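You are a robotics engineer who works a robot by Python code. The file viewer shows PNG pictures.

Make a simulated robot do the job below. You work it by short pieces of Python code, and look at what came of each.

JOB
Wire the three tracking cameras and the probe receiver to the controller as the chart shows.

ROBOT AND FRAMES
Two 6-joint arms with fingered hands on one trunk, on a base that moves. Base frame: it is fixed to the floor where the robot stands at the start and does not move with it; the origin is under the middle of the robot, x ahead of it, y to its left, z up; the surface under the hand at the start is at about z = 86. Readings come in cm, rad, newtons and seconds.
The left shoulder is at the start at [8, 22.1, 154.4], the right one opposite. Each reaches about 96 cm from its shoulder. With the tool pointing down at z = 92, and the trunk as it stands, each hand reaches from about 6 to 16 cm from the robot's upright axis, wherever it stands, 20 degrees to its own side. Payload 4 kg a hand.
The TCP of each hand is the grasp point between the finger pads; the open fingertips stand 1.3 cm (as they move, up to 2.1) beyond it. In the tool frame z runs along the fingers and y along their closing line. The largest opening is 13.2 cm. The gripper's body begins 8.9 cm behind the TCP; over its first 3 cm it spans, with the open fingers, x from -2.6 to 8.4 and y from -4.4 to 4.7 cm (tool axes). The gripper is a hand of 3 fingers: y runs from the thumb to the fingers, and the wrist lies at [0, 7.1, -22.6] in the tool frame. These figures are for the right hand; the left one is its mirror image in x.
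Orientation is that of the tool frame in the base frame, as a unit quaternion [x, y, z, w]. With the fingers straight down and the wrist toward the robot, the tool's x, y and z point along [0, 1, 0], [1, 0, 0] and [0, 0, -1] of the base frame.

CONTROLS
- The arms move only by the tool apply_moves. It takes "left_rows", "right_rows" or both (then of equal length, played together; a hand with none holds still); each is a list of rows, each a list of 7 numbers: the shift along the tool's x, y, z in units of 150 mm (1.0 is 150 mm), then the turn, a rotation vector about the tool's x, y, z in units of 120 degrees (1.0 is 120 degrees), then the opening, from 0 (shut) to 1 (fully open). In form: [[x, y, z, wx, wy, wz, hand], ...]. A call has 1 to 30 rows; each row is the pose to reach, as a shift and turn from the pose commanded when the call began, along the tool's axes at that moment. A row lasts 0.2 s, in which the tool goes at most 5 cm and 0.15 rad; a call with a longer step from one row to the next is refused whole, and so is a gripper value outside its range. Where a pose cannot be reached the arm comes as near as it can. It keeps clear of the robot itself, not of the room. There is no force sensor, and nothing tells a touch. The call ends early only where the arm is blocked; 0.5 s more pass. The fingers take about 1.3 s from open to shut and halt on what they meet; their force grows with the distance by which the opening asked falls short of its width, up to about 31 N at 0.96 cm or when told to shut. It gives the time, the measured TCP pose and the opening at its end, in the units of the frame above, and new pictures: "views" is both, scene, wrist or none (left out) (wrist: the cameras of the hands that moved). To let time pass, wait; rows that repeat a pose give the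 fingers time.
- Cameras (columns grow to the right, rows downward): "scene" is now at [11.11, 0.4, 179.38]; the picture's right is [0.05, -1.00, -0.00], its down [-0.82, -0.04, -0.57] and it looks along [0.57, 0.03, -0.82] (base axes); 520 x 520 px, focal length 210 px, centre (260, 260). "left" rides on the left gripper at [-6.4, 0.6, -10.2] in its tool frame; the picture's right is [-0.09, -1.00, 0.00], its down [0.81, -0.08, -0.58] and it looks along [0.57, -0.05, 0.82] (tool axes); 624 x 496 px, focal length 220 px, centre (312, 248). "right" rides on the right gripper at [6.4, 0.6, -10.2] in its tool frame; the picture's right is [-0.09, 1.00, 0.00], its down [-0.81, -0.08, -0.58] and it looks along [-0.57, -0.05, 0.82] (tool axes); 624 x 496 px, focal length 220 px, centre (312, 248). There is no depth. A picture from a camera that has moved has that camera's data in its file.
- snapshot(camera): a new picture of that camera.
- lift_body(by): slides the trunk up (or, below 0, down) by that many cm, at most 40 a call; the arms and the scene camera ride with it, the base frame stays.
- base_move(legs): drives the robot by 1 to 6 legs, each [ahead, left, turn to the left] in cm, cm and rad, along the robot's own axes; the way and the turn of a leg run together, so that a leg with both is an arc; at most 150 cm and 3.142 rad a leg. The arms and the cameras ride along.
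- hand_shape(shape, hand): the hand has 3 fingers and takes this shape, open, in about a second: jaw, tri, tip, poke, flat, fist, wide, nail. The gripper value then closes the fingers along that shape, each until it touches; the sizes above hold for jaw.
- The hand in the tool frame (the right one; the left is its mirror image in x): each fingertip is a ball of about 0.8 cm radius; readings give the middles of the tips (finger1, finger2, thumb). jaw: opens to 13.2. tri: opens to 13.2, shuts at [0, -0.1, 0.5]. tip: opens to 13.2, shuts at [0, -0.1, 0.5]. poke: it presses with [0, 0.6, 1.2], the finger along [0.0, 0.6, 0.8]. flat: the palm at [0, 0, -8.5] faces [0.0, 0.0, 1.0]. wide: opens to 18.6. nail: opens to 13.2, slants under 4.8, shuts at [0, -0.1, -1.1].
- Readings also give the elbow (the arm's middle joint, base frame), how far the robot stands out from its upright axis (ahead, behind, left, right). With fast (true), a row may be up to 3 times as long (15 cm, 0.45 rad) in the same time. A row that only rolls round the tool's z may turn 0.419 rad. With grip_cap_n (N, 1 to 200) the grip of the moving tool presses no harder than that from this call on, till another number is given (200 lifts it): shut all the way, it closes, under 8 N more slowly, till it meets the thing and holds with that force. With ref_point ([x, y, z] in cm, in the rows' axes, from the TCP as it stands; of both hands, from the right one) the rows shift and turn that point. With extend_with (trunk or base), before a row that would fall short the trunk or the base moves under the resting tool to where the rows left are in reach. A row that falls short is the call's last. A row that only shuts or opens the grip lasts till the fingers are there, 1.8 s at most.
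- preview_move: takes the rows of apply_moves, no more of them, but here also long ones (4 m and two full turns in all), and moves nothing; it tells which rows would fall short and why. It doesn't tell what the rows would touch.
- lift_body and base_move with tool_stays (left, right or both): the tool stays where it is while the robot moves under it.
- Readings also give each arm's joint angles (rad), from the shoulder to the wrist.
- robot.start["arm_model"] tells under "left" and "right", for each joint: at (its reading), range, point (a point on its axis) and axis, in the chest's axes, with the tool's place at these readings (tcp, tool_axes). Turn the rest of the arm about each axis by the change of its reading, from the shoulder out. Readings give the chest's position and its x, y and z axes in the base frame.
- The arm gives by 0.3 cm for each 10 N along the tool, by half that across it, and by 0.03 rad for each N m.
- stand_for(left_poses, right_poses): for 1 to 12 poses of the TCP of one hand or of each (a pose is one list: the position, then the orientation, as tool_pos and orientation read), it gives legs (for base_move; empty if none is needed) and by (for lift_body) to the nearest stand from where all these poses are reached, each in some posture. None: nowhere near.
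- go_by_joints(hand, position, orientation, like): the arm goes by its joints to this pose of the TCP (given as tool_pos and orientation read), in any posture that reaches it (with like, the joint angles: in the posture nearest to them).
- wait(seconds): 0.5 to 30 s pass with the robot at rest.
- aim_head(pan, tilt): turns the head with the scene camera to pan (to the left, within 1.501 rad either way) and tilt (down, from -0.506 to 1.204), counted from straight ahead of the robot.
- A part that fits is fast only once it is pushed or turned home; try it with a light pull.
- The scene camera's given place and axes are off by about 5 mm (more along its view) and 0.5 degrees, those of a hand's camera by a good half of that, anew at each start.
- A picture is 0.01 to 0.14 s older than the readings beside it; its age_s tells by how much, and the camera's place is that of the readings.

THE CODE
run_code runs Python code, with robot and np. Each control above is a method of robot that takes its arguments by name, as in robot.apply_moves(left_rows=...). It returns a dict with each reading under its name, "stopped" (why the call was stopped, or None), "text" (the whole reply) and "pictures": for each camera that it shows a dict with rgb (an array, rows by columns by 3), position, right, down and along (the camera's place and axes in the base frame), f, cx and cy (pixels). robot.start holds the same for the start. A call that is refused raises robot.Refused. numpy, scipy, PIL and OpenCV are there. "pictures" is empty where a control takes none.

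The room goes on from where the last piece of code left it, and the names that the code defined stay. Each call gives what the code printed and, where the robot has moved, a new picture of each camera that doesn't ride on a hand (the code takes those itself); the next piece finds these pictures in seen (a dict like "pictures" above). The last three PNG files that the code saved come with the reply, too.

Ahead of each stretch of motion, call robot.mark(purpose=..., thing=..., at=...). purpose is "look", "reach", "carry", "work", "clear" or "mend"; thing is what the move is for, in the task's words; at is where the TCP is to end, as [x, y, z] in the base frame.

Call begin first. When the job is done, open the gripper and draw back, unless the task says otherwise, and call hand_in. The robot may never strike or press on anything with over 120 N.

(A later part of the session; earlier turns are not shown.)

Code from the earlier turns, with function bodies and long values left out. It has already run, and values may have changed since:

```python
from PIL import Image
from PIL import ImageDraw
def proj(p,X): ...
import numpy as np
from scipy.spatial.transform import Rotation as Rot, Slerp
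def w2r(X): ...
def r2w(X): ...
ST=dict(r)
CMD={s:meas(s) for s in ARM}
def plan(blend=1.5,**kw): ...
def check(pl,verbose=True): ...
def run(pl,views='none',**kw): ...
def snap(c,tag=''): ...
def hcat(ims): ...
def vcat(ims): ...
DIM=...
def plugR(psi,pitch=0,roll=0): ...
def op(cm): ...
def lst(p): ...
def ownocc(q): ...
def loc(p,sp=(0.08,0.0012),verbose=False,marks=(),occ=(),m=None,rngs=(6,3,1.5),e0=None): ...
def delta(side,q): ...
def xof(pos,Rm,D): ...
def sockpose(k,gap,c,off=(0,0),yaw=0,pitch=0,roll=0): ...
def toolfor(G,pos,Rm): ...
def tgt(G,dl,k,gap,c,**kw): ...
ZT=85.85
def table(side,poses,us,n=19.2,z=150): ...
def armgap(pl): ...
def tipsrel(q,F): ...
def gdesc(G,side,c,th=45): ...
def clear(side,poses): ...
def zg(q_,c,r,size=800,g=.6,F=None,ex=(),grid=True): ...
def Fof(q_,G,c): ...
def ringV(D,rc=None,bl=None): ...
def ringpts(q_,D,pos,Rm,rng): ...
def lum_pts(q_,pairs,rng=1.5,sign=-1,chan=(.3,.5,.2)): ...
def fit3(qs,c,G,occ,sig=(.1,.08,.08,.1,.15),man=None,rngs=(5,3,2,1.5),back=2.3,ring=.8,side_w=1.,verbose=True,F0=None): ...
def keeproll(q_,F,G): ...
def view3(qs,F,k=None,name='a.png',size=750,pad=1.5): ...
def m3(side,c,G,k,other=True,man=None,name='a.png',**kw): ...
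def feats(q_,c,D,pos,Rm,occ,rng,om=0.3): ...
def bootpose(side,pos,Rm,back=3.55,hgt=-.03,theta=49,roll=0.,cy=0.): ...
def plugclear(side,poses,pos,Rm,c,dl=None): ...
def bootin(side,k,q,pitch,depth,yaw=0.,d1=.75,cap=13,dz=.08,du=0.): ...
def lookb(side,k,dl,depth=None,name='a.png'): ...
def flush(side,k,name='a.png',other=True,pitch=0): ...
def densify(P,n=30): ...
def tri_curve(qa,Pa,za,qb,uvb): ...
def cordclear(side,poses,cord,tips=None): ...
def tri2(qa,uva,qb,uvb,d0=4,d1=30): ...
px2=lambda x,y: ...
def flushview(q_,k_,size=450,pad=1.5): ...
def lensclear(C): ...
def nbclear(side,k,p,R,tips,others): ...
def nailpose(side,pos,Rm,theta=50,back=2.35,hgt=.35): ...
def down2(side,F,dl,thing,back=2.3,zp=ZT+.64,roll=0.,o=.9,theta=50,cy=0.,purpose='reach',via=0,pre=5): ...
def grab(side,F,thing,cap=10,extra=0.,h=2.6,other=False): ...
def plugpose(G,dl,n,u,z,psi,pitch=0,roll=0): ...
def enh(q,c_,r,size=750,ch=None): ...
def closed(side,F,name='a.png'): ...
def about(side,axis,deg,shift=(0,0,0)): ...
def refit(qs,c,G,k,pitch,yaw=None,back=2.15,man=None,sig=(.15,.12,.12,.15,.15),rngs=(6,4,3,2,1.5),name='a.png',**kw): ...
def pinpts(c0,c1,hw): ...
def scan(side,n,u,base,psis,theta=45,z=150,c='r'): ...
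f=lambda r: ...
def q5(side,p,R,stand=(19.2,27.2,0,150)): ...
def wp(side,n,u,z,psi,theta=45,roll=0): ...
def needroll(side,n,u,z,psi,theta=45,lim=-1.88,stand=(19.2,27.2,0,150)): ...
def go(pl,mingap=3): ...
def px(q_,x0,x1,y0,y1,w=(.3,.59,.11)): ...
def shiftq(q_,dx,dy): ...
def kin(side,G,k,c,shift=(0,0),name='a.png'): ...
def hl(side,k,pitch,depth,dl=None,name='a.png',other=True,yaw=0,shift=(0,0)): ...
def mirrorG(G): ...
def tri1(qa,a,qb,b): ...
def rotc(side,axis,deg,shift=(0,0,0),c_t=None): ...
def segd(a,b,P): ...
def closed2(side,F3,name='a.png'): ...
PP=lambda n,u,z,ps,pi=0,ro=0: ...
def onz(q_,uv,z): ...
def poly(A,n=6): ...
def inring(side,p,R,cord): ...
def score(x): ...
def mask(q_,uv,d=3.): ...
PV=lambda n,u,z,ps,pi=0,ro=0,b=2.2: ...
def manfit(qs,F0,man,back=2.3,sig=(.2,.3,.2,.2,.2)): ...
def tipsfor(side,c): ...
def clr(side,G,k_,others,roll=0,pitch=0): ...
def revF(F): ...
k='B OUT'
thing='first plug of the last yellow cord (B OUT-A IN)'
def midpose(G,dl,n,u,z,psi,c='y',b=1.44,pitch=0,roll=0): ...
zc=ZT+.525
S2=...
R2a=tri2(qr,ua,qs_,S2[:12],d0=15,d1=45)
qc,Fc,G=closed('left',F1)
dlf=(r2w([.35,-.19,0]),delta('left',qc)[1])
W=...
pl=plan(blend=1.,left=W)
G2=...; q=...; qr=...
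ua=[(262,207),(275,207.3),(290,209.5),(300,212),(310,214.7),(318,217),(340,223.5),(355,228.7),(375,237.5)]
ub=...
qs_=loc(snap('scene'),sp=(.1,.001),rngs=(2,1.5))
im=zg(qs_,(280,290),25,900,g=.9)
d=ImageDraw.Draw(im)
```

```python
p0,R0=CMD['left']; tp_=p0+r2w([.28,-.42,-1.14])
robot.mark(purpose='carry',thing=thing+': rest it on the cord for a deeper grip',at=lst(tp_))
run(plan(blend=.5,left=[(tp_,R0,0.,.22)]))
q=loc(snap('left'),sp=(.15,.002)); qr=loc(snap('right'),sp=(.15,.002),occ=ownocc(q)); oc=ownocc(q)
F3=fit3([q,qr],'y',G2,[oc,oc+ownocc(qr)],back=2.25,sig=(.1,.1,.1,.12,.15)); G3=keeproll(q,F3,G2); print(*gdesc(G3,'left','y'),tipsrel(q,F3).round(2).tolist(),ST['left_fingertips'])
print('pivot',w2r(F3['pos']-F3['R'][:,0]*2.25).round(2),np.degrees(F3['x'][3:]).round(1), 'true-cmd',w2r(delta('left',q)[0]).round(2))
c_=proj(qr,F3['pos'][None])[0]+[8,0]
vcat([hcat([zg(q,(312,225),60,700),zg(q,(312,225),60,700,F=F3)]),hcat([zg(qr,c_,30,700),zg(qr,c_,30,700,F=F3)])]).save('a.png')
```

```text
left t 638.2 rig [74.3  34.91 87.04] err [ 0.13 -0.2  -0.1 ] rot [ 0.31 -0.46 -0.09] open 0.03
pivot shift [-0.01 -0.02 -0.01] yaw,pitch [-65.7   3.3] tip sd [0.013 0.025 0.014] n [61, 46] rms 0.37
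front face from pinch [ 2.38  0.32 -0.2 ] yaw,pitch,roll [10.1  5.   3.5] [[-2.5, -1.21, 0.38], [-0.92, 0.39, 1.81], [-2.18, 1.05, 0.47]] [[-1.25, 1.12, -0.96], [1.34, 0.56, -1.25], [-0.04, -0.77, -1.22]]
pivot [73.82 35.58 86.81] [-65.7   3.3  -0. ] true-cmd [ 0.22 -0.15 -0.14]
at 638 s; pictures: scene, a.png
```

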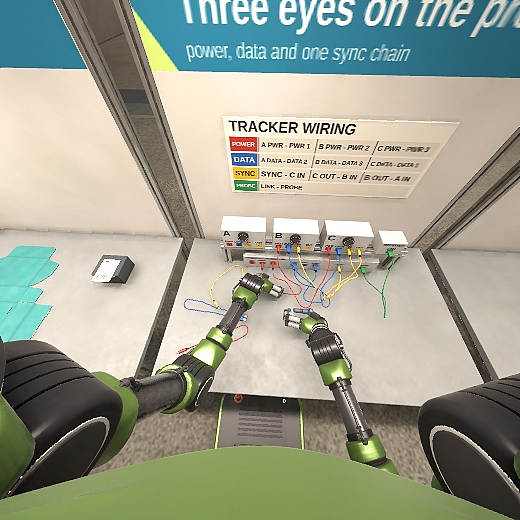

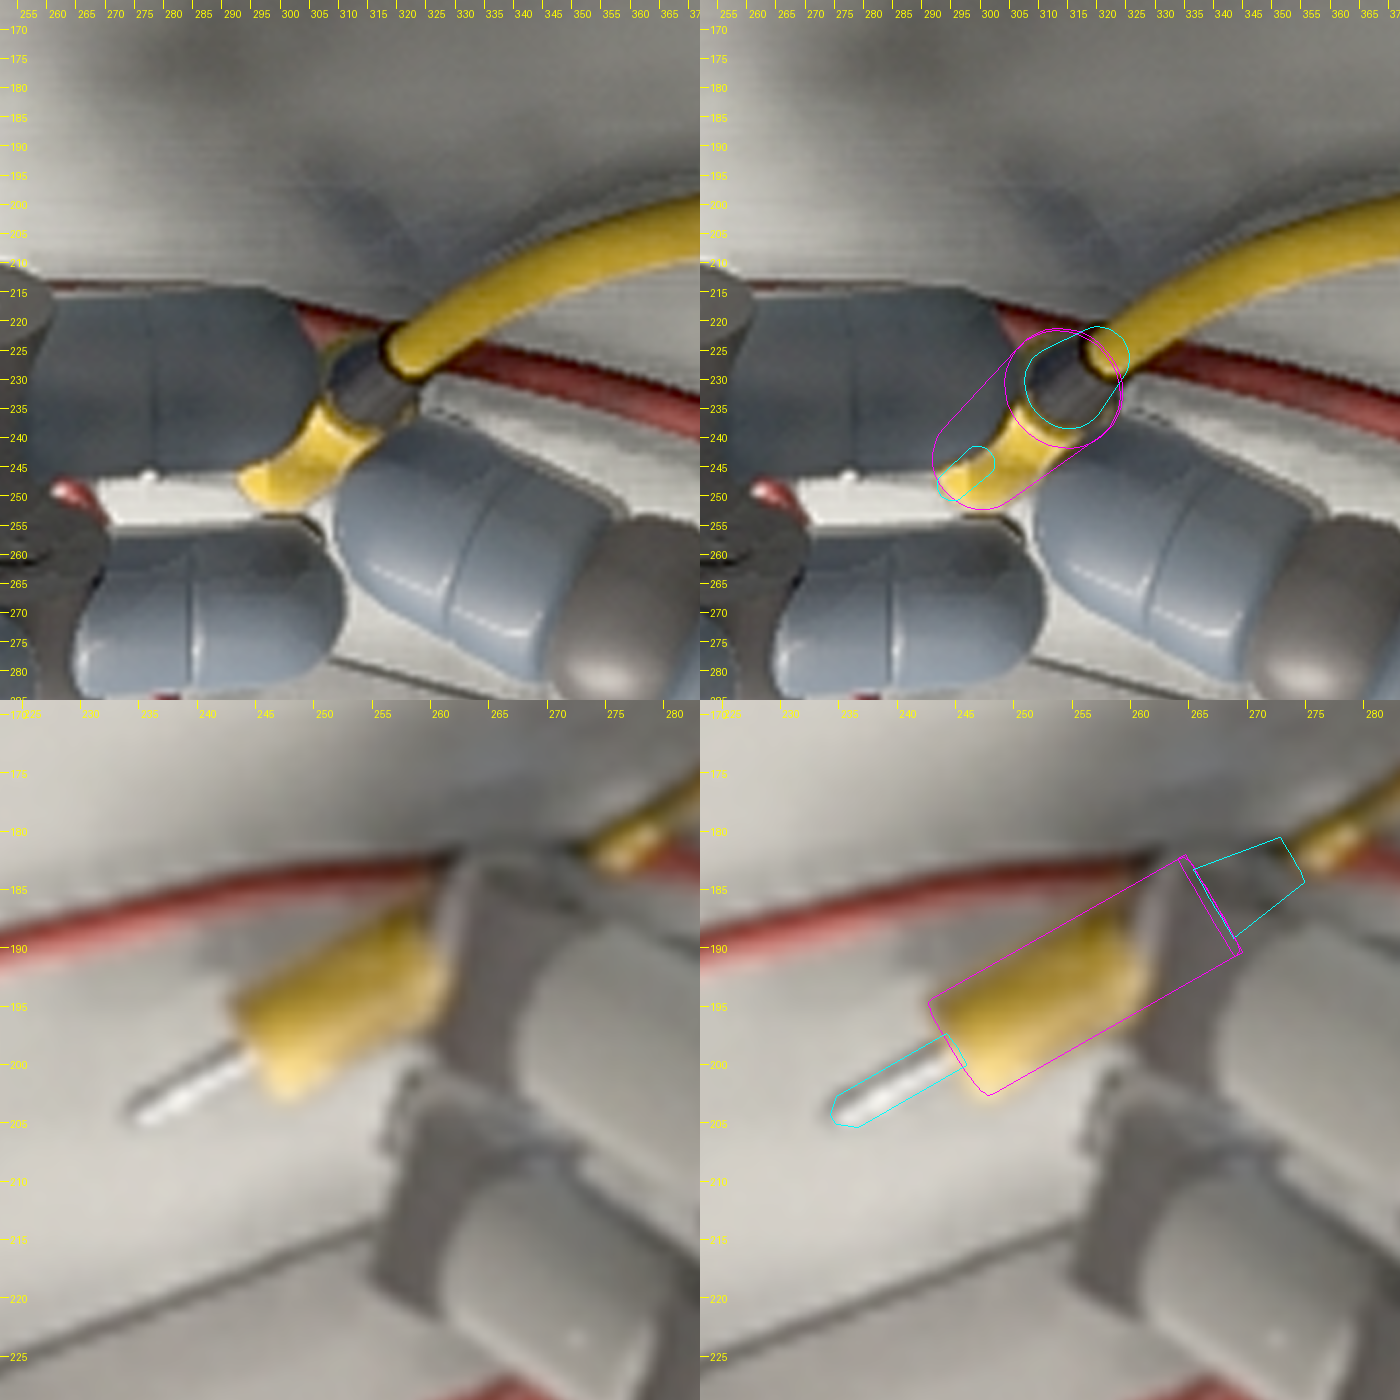

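```python
def crossing(F,pts):
    P=np.array([w2r(p)[:2] for p in pts]); f0=w2r(F['pos'])[:2]; a=F['x'][3]; Rr=np.array([[np.cos(a),np.sin(a)],[-np.sin(a),np.cos(a)]]); L=(P-f0)@Rr.T
    co=np.polyfit(L[:,1],L[:,0],1); return 'back',round(-co[1],2),'angle',round(np.degrees(np.arctan2(1,co[0])),0),L.round(2).tolist()
for h in (.2,.3):
    print(h,crossing(F3,[onz(q,u_,ZT+h) for u_ in [(304,219.8),(310,221),(330,226.3),(340,228.7)]]))
    print('r',crossing(F3,[onz(qr,u_,ZT+h) for u_ in [(245,184.8),(252,183.7),(258,183),(283,182.5)]]))
```

```text
0.2 ('back', np.float64(2.21), 'angle', np.float64(130.0), [[-1.67, -0.63], [-1.96, -0.34], [-2.72, 0.63], [-3.1, 1.07]])
r ('back', np.float64(2.11), 'angle', np.float64(128.0), [[-0.83, -1.43], [-1.52, -0.82], [-2.12, -0.2], [-4.97, 3.68]])
0.3 ('back', np.float64(2.48), 'angle', np.float64(130.0), [[-1.92, -0.65], [-2.21, -0.37], [-2.95, 0.58], [-3.32, 1.01]])
r ('back', np.float64(2.34), 'angle', np.float64(128.0), [[-0.85, -1.69], [-1.53, -1.09], [-2.13, -0.48], [-4.94, 3.36]])
at 638 s; pictures: none, as the robot has not moved
```

```python
p0,R0=CMD['left']; ax=F3['R'][:,0]; tp_=p0+np.array([0,0,-.42])+ax*.08
robot.mark(purpose='reach',thing=thing+': deeper grip',at=lst(tp_))
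run({'left':[(p0,R0,op(.95)),(p0+(tp_-p0)*.5,R0,op(.95)),(tp_,R0,op(.95))]})
def loosefit(side,c,F3,G3,name='a.png',rngs=(7,5,3,2,1.5),pitch=-7,dyaw=0):
    o='left' if side=='right' else 'right'
    q=loc(snap(side),sp=(.15,.002)); q2=loc(snap(o),sp=(.15,.002),occ=ownocc(q)); oc=ownocc(q)
    piv=F3['pos']-F3['R'][:,0]*2.3; Rm=plugR(F3['x'][3]+np.radians(dyaw),np.radians(pitch)); F0=dict(pos=piv+Rm[:,0]*2.3,R=Rm,D=DIM[c],c=c); F0['x']=xof(F0['pos'],Rm,DIM[c])
    F4=fit3([q,q2],c,G3,[oc,oc+ownocc(q2)],F0=F0,back=2.3,sig=(.25,.25,.15,.25,.2),rngs=rngs)
    print(tipsrel(q,F4).round(2).tolist(),ST[side+'_fingertips'],w2r(F4['pos']-F4['R'][:,0]*2.3).round(2),'true-cmd',w2r(delta(side,q)[0]).round(2),*gdesc(keeproll(q,F4,G3),side,c)); view3([q,q2],F4,pad=2,name=name); return F4,q,q2
F4,q,qr=loosefit('left','y',F3,G3)
```

```text
left t 639.9 rig [74.3  34.9  86.66] err [ 0.1  -0.14 -0.06] rot [ 0.31 -0.59 -0.15] open 0.95
pivot shift [ 0.04  0.09 -0.05] yaw,pitch [-94.4   2.4] tip sd [0.019 0.15  0.055] n [88, 34] rms 0.28
[[-1.68, -1.22, 0.28], [-0.56, 0.44, 1.6], [-2.84, 1.51, -0.07]] [[-1.16, 1.3, -1.13], [1.23, 1.33, -1.05], [0.02, -1.39, -1.11]] [73.84 35.72 86.75] true-cmd [ 0.27 -0.17 -0.07] front face from pinch [ 2.11 -0.82 -0.02] yaw,pitch,roll [-18.6   2.2   5.3]
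at 641 s; pictures: scene, a.png
```

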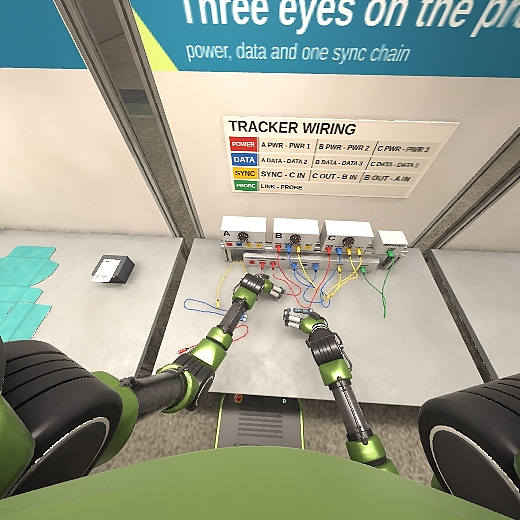

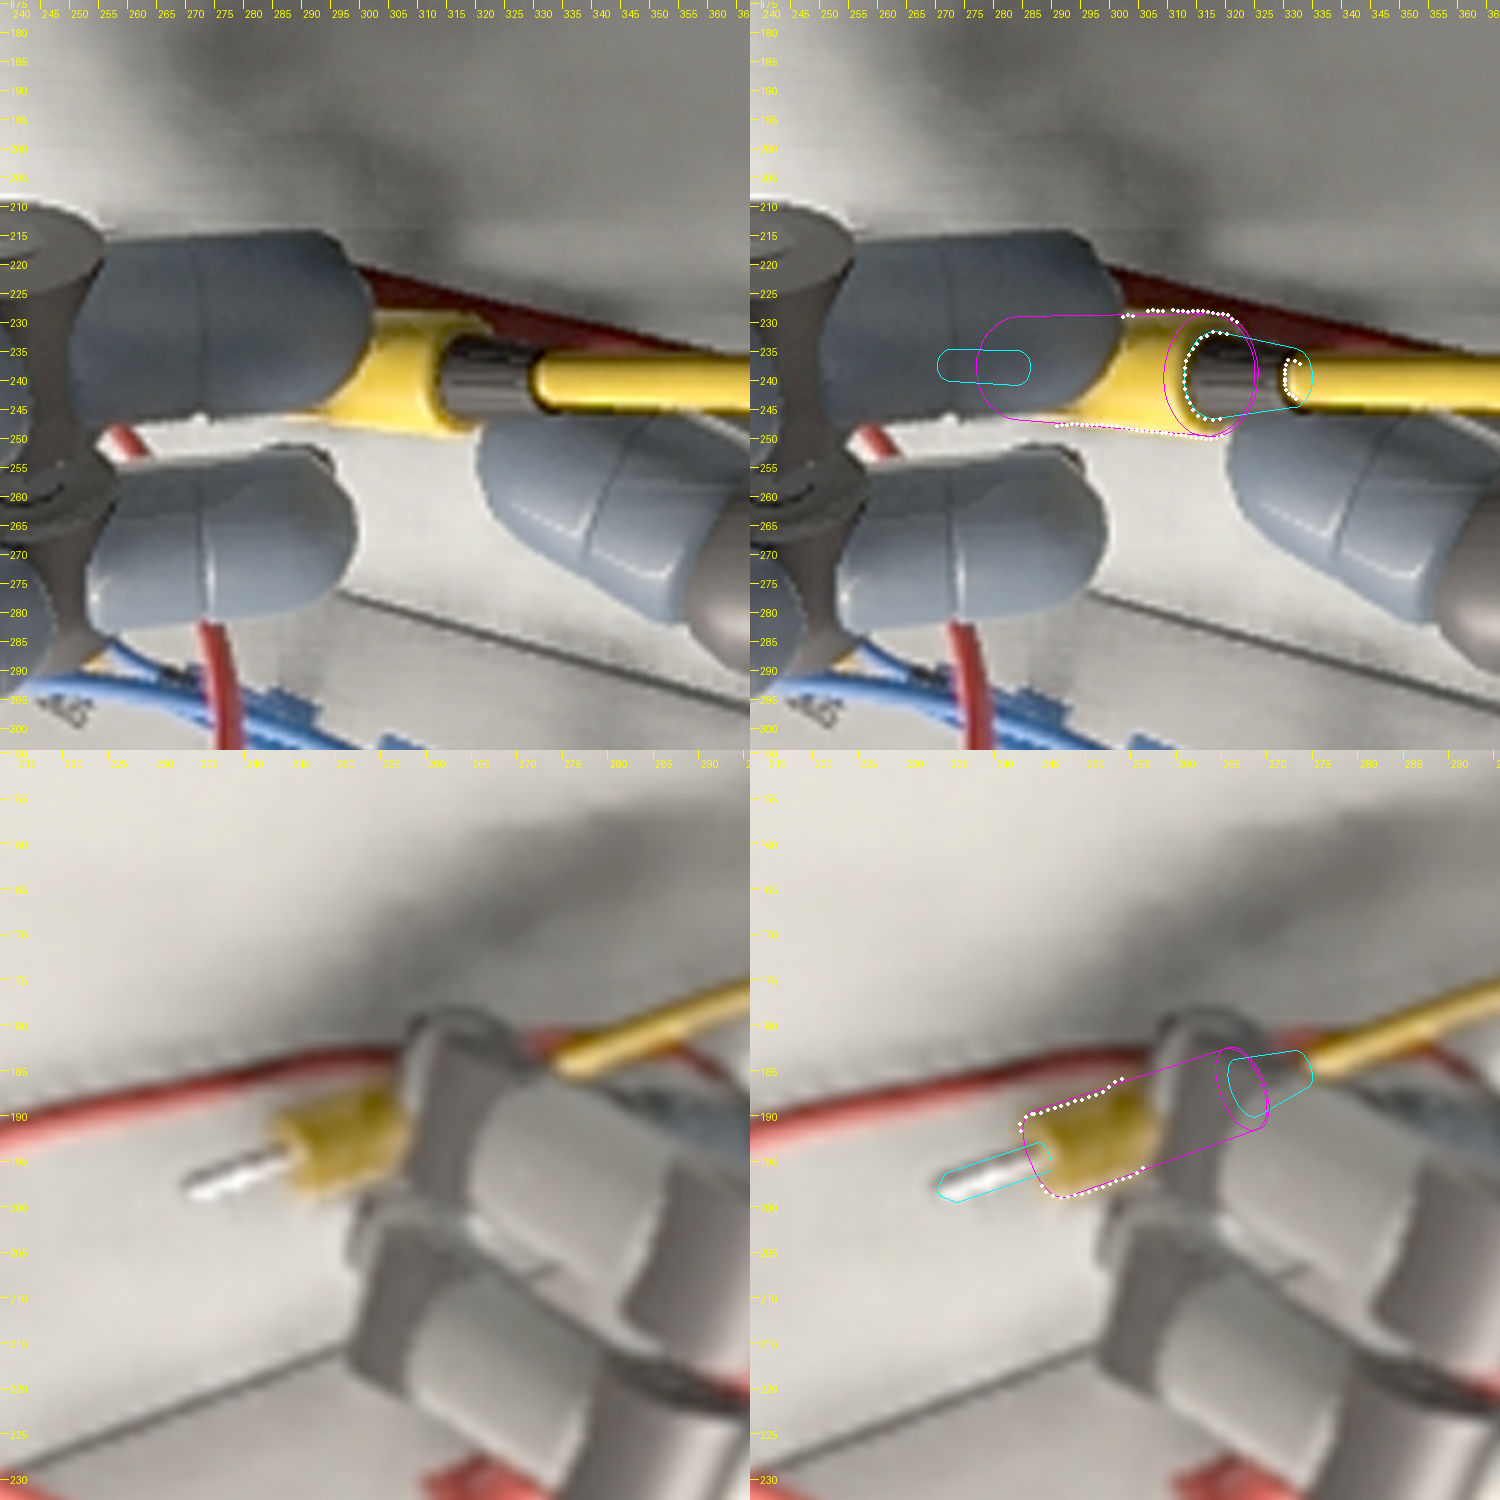

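```python
p0,R0=CMD['left']; T=np.array(ST['left_fingertips']); c_=p0+R0@(T[0]*.62+T[2]*.38)
Q=Rot.from_rotvec(np.radians(-15)*np.array([0,0,1.])).as_matrix()@Rot.from_rotvec(F4['R'][:,0]*np.radians(3)).as_matrix()
tp_,tR_=c_+Q@(p0-c_)+[0,0,-.1],Q@R0
pl=plan(blend=.5,left=[(tp_,tR_,op(.95),.55)])
robot.mark(purpose='reach',thing=thing+': deeper grip',at=lst(tp_))
if check(pl): run(pl); F4b,q,qr=loosefit('left','y',F4,G3,pitch=2)
```

```text
left rows 5 min margin [1.47 1.27 1.19 2.71 1.17 0.9 ] max step 0.1 end q [-0.34  0.15  0.    1.32  0.15 -0.78 -2.1 ]
left t 642.2 rig [74.1  34.75 86.82] err [ 0.14 -0.1   0.15] rot [-0.15 -0.21  0.25] open 0.88
pivot shift [-0.08  0.13  0.05] yaw,pitch [-102.6   -1.7] tip sd [0.017 0.141 0.045] n [93, 27] rms 0.39
[[-1.72, -1.15, 0.18], [-0.53, 0.31, 1.66], [-2.54, 1.71, -0.12]] [[-1.16, 1.3, -1.13], [1.23, 1.33, -1.05], [0.02, -1.39, -1.11]] [73.76 35.84 86.81] true-cmd [ 0.31 -0.13 -0.02] front face from pinch [ 2.03 -0.68 -0.1 ] yaw,pitch,roll [-11.9  -2.1   4.1]
at 642 s; pictures: scene, a.png
```

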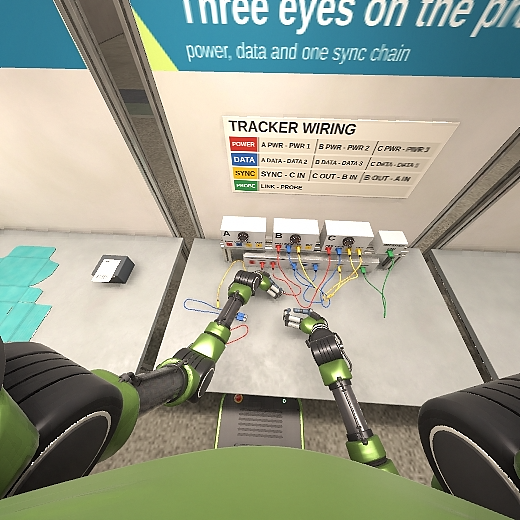

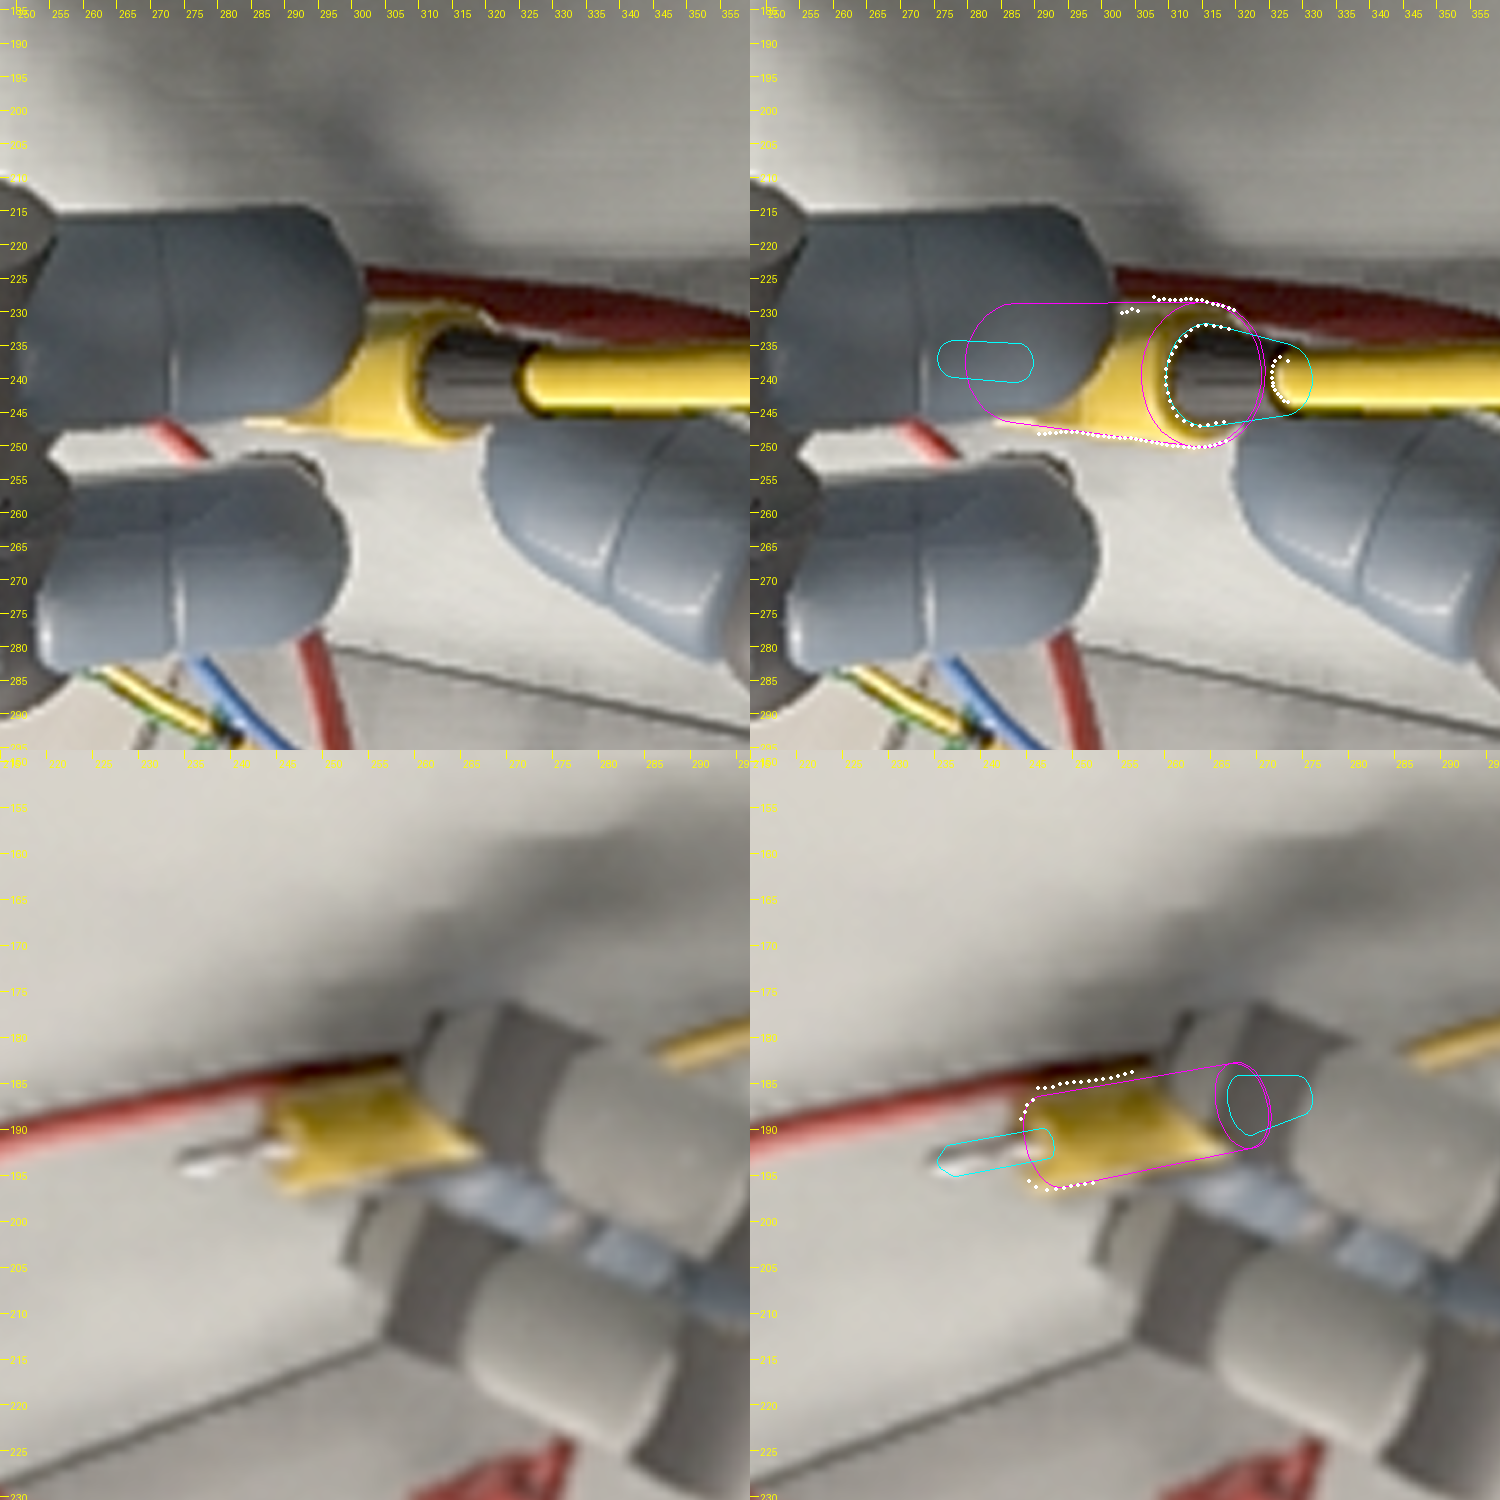

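```python
p0,R0=CMD['left']; tp_=p0+F4b['R']@np.array([.1,-.04,-.05])
robot.mark(purpose='reach',thing=thing+': deeper grip',at=lst(tp_))
run({'left':[(tp_,R0,op(.95)),(tp_,R0,0.)]},grip_cap_n=6)
F5,q,qr=loosefit('left','y',F4b,G3,pitch=0,dyaw=15)
```

```text
left t 643.4 rig [73.99 34.9  86.55] err [ 0.09  0.14 -0.07] rot [-0.11 -0.12  0.21] open 0.24
pivot shift [-0.14 -0.22 -0.  ] yaw,pitch [-97.5   0.9] tip sd [0.012 0.064 0.022] n [92, 32] rms 0.28
[[-2.09, -1.13, 0.03], [-1.15, 0.89, 1.14], [-2.53, 1.42, -0.02]] [[-1.2, 1.16, -1.15], [1.14, 0.33, -1.07], [-0.02, -1.09, -1.23]] [73.62 35.63 86.8 ] true-cmd [ 0.24 -0.09 -0.04] front face from pinch [ 2.24 -0.48  0.07] yaw,pitch,roll [-6.8  0.5  4.3]
at 643 s; pictures: scene, a.png
```

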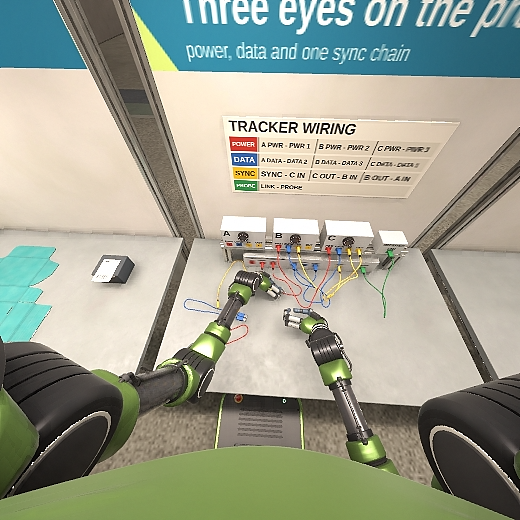

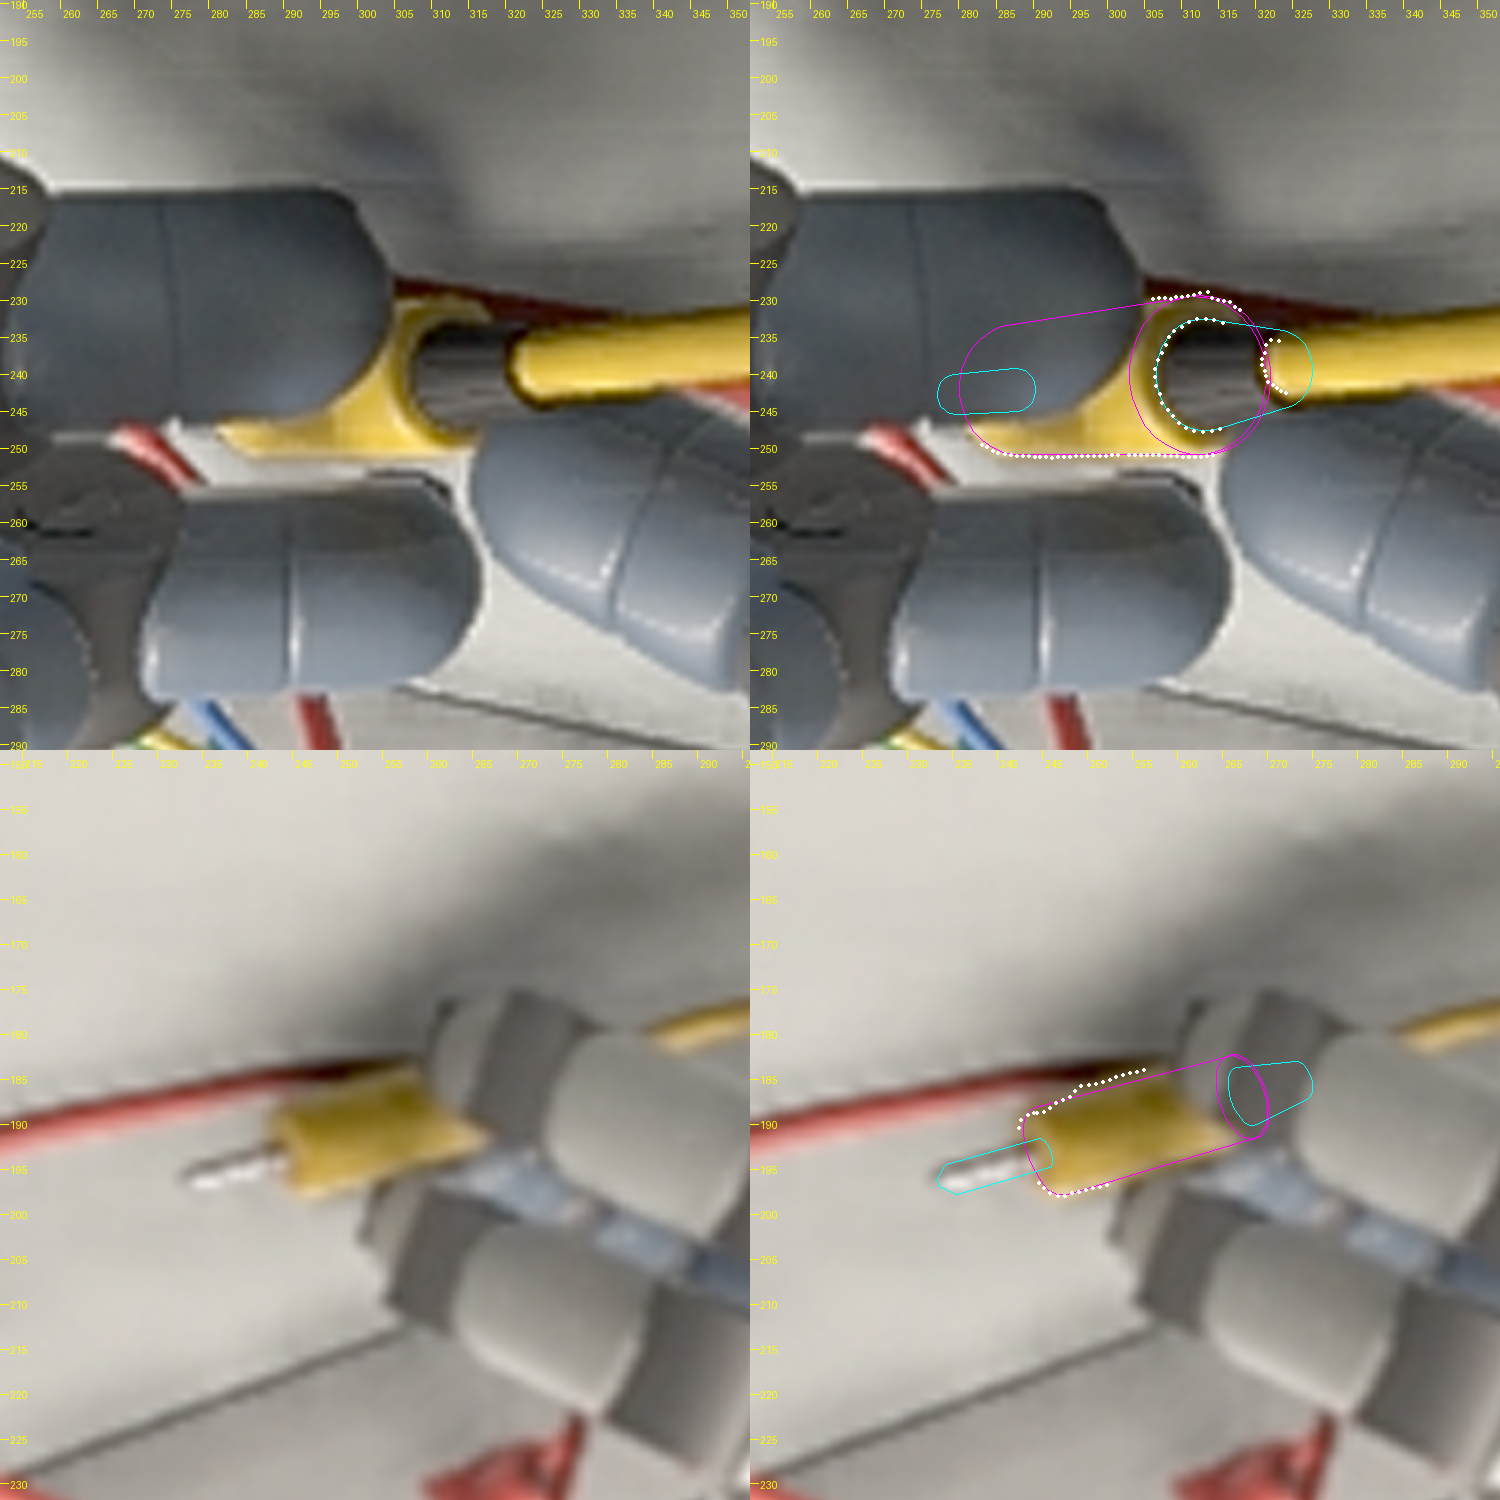

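```python
G5=keeproll(q,F5,G3); p0,R0=CMD['left']
robot.mark(purpose='carry',thing=thing,at=lst(p0+r2w([-1.5,1,3.2])))
run(plan(blend=.8,left=[(p0+[0,0,1.2],R0,0.,.2),(p0+r2w([-1.5,.6,3.2]),Rot.from_euler('z',10,degrees=True).as_matrix()@R0,0.,.5)]),grip_cap_n=8)
F6,G6,dl,qs=m3('left','y',G5,None,sig=(.2,.2,.12,.2,.15),rngs=(7,5,3,2,1.5))
```

```text
left t 645.0 rig [72.49 35.34 89.77] err [ 0.09 -0.02 -0.05] rot [ 0.19  0.   -0.22] open 0.03
pivot shift [-0.04 -0.13  0.06] yaw,pitch [-86.5   3.2] tip sd [0.014 0.039 0.014] n [78, 35] rms 0.19
front face from pinch [ 2.37 -0.49  0.24] yaw,pitch,roll [-5.6  3.   4.3] tips rel [[-2.17, -1.0, -0.15], [-1.4, 1.07, 1.22], [-2.6, 1.26, 0.06]]
true-cmd [ 0.18 -0.1  -0.1 ] tips [[-1.18, 1.09, -1.0], [1.23, 0.17, -1.31], [-0.05, -0.86, -1.32]]
at 645 s; pictures: scene, a.png
```

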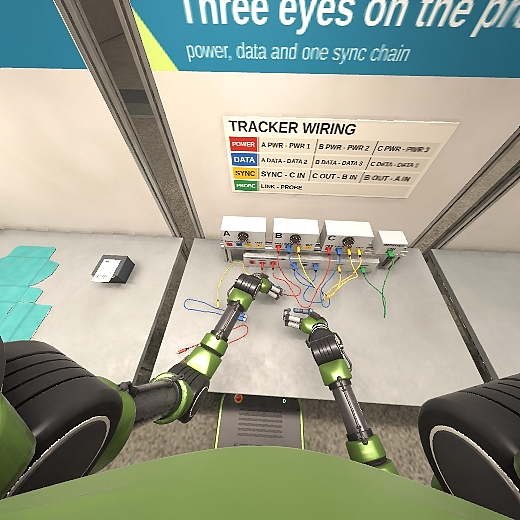

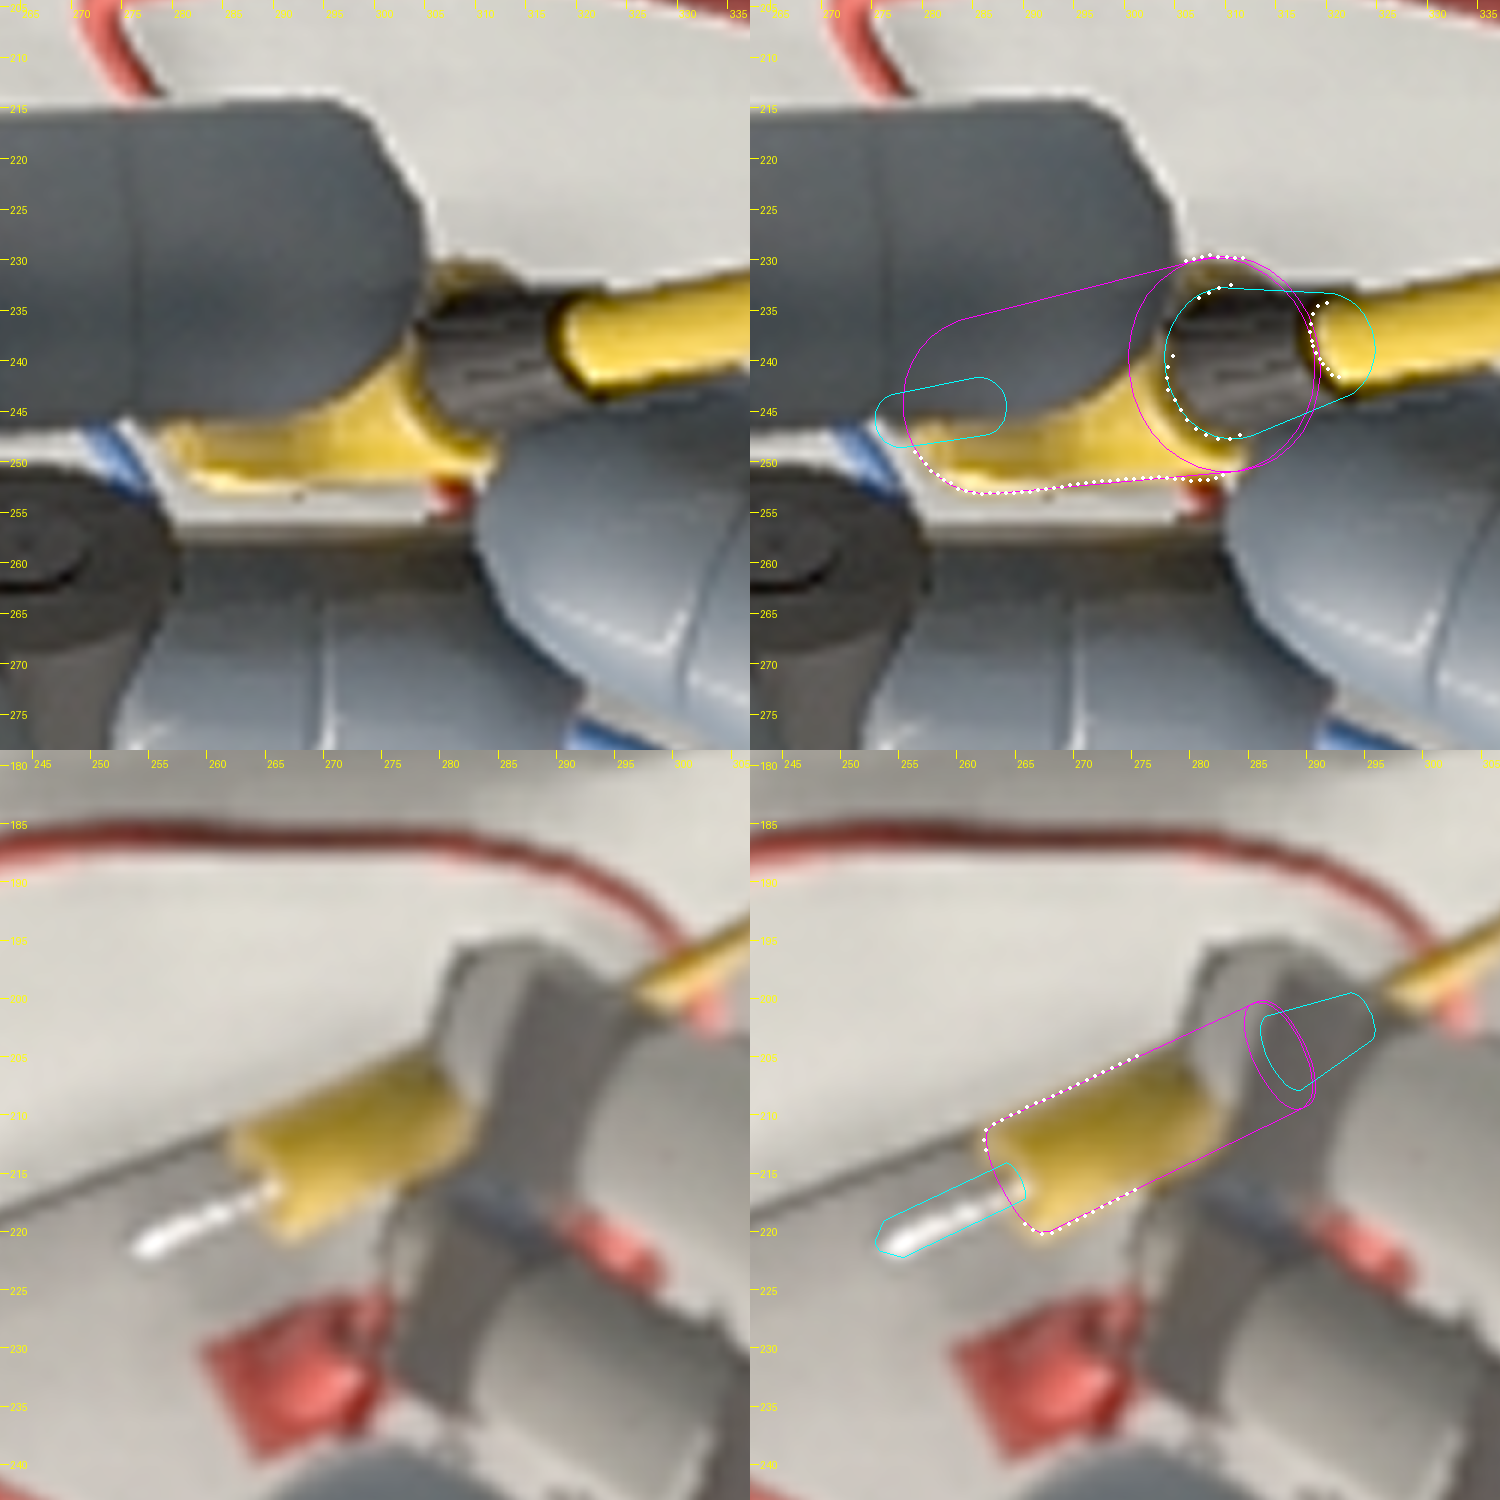

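```python
for pitch in (0,-5):
  for ro in (-5,0,5,10,15):
    p,R=toolfor(G6,*sockpose(k,-DIM['y']['nl'],'y',roll=np.radians(ro),pitch=np.radians(pitch))); print(pitch,ro,nbclear('left',k,p,R,ST['left_fingertips'],['B IN','C PWR']))
table('left',[toolfor(G6,*sockpose(k,-1.36,'y',roll=np.radians(ro))) for ro in (0,5,10,15)],[40.4,36,32],n=18.6,z=149.3)
qs_=loc(snap('scene'),sp=(.1,.001),rngs=(2,1.5)); zg(qs_,(315,280),45,1000,g=.9).save('a.png'); hcat([Image.fromarray(qs[0]['rgb']),Image.fromarray(qs[1]['rgb'])]).resize((1872,744)).save('b.png')
```

```text
0 -5 ({'B IN': [0.41, -0.19], 'C PWR': [4.29, 4.92]}, 'panel', -0.09, 'lens', 3.9)
0 0 ({'B IN': [0.51, 0.08], 'C PWR': [3.96, 4.53]}, 'panel', -0.09, 'lens', 3.9)
0 5 ({'B IN': [0.63, 0.37], 'C PWR': [3.56, 4.08]}, 'panel', -0.09, 'lens', 3.92)
0 10 ({'B IN': [0.77, 0.62], 'C PWR': [3.12, 3.6]}, 'panel', -0.09, 'lens', 3.95)
0 15 ({'B IN': [0.94, 0.86], 'C PWR': [2.65, 3.11]}, 'panel', -0.09, 'lens', 3.99)
-5 -5 ({'B IN': [0.56, 0.28], 'C PWR': [4.42, 5.16]}, 'panel', -0.32, 'lens', 3.74)
-5 0 ({'B IN': [0.68, 0.51], 'C PWR': [4.11, 4.79]}, 'panel', -0.31, 'lens', 3.74)
-5 5 ({'B IN': [0.83, 0.77], 'C PWR': [3.76, 4.38]}, 'panel', -0.31, 'lens', 3.76)
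-5 10 ({'B IN': [1.0, 1.0], 'C PWR': [3.34, 3.93]}, 'panel', -0.3, 'lens', 3.77)
-5 15 ({'B IN': [1.19, 1.2], 'C PWR': [2.89, 3.43]}, 'panel', -0.29, 'lens', 3.68)
left 18.6 40.4 149.3 ['0.23[-0.6 -1.8 0.0|0.7]', '0.17[-0.6 -1.8 0.1|0.5]', 'far', 'far']
left 18.6 36 149.3 ['0.16[-0.6 -1.8 -0.1|0.9]', '0.15[-0.7 -1.9 -0.1|0.8]', '0.14[-0.7 -1.9 -0.1|0.7]', '0.16[-0.8 -1.8 -0.0|0.5]']
left 18.6 32 149.3 ['0.13[-0.6 -1.9 -0.2|1.1]', '0.12[-0.7 -1.9 -0.2|1.0]', '0.10[-0.8 -1.9 -0.2|0.9]', '0.09[-0.8 -1.9 -0.2|0.8]']
at 645 s; pictures: a.png, b.png
```

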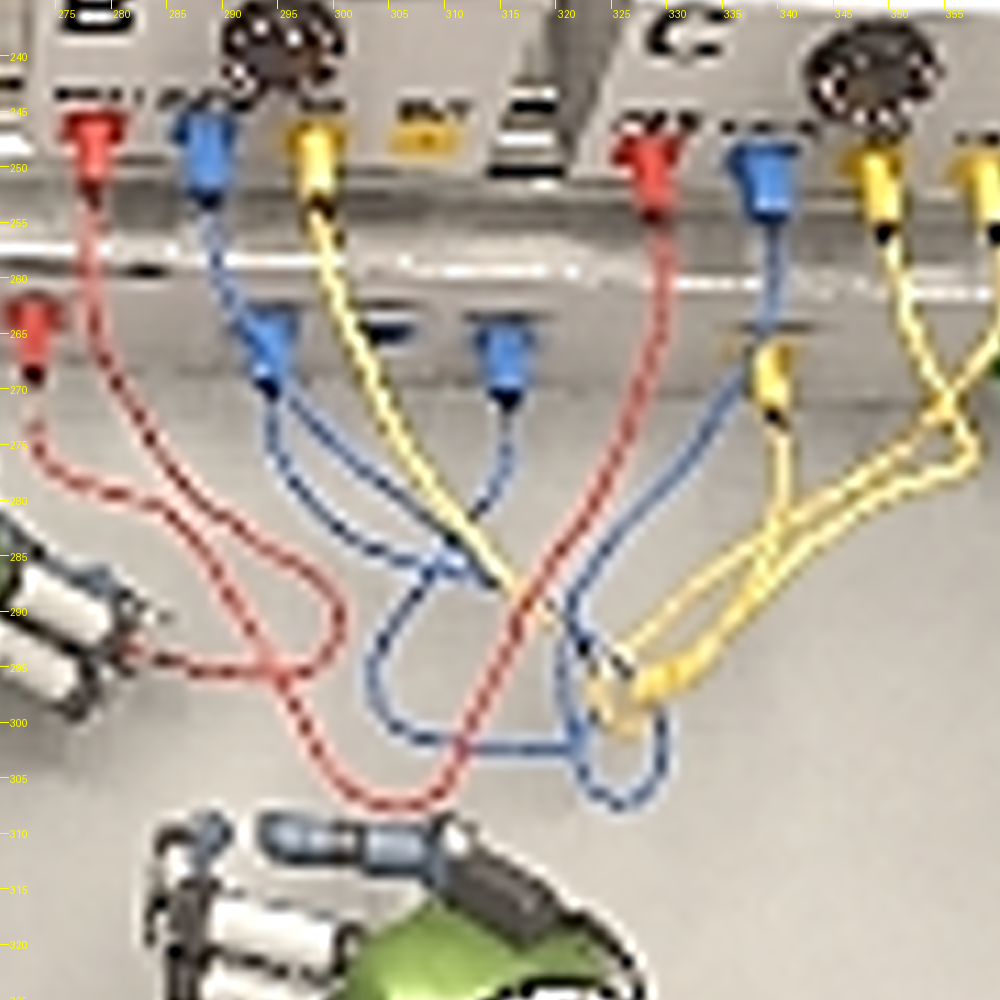

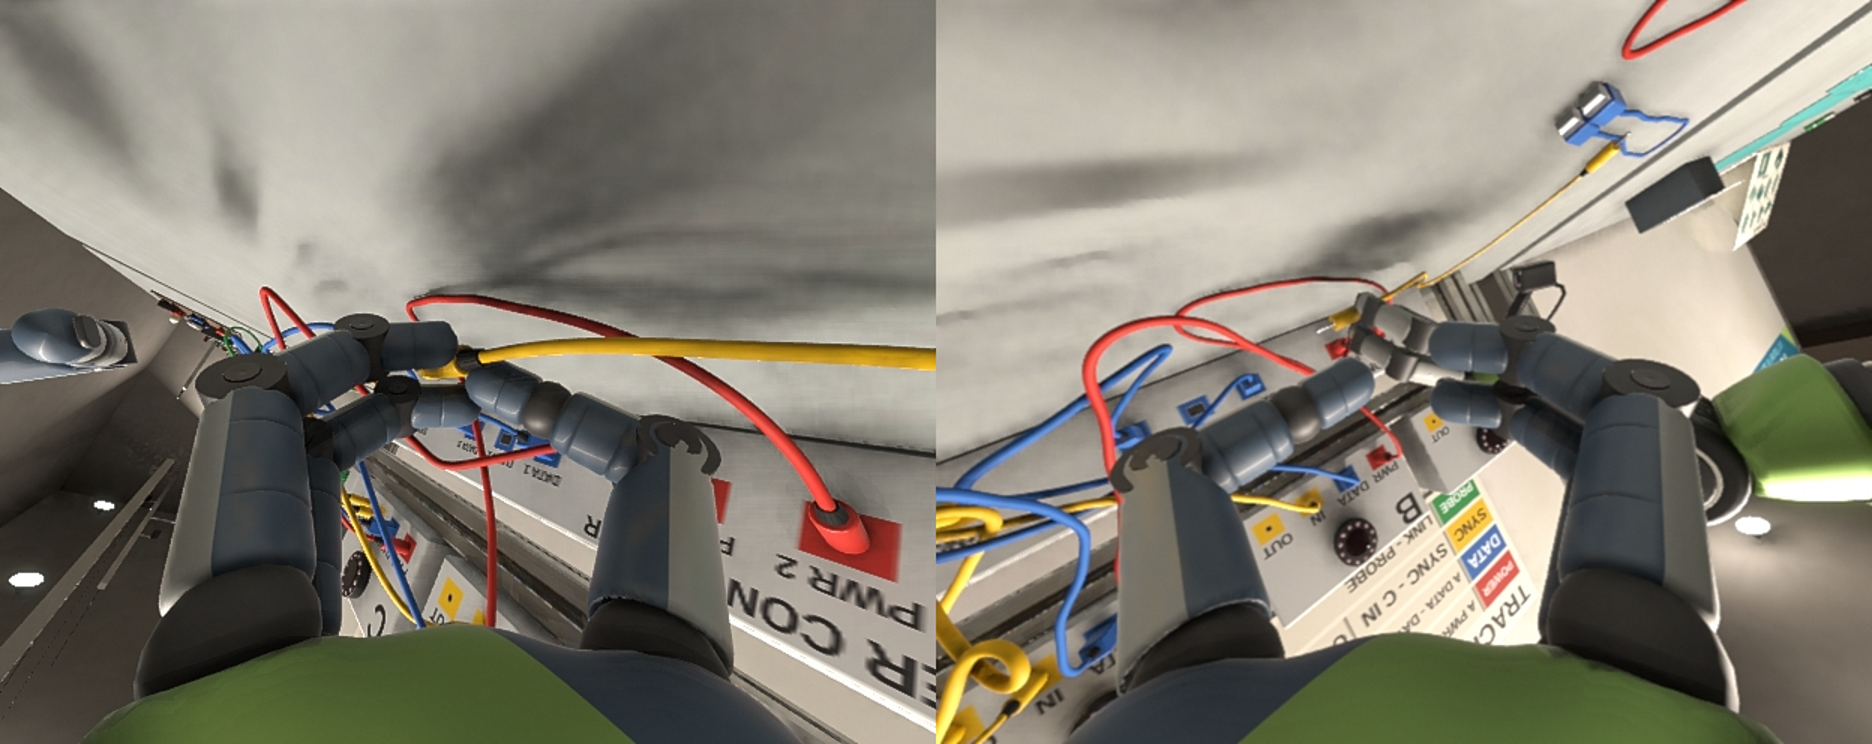

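```python
W=[(*midpose(G6,dl,70.3,37,96,-68,b=2.3),0.,.55),(*midpose(G6,dl,70,34.5,104.5,-42,b=2.3),0.,.7),(*midpose(G6,dl,72.5,26,106.5,-14,b=2.3),0.,.7),(*midpose(G6,dl,76.7,23.9,104.6,-2,b=2.3),0.,.6)]
WR=[(*wp('right',58,24,103,55,60),op(1.8),1.),(*wp('right',66,11,111,68,62),op(1.8),1.),(*wp('right',78.5,9.5,110.3,76,63),op(1.8),.8)]
pl=plan(blend=2,left=W,right=WR); print(check(pl),armgap(pl)); print(clear('right',pl['right'][::3]),clear('left',pl['left'][::3]))
pl2=plan(blend=2,left=W+[(*tgt(G6,dl,k,-1.4,'y',roll=np.radians(3)),0.,.6)],right=WR+[WR[-1]]); print(check(pl2),armgap({s:v[-1:] for s,v in pl2.items()}))
```

```text
left rows 20 min margin [ 1.    1.15  0.64  2.17 -0.04  1.24] max step 0.13 end q [-0.86  0.61  0.    1.17 -0.62 -2.02 -0.1 ]
right rows 20 min margin [1.22 0.55 0.25 2.11 0.52 0.54] max step 0.25 end q [ 0.54  0.28  0.    1.68  0.75 -1.42 -2.46]
False 4.9
('max n', [62.6, 61.4, 62.5, 66.7, 71.6, 78.1, 83.1], 'min z', [8.34, 12.73, 17.52, 21.11, 23.68, 23.52, 23.25]) ('max n', [76.5, 74.6, 72.7, 72.1, 73.1, 74.8, 78.9], 'min z', [3.51, 6.99, 11.38, 16.36, 18.53, 19.48, 18.0])
left rows 23 min margin [ 1.    1.15  0.58  2.17 -0.04  1.24] max step 0.16 end q [-0.78  0.88  0.    0.62 -0.62 -1.8   0.02]
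right rows 23 min margin [1.22 0.55 0.25 2.11 0.52 0.54] max step 0.21 end q [ 0.54  0.28  0.    1.68  0.75 -1.42 -2.46]
False 2.7
at 645 s; pictures: none, as the robot has not moved
```

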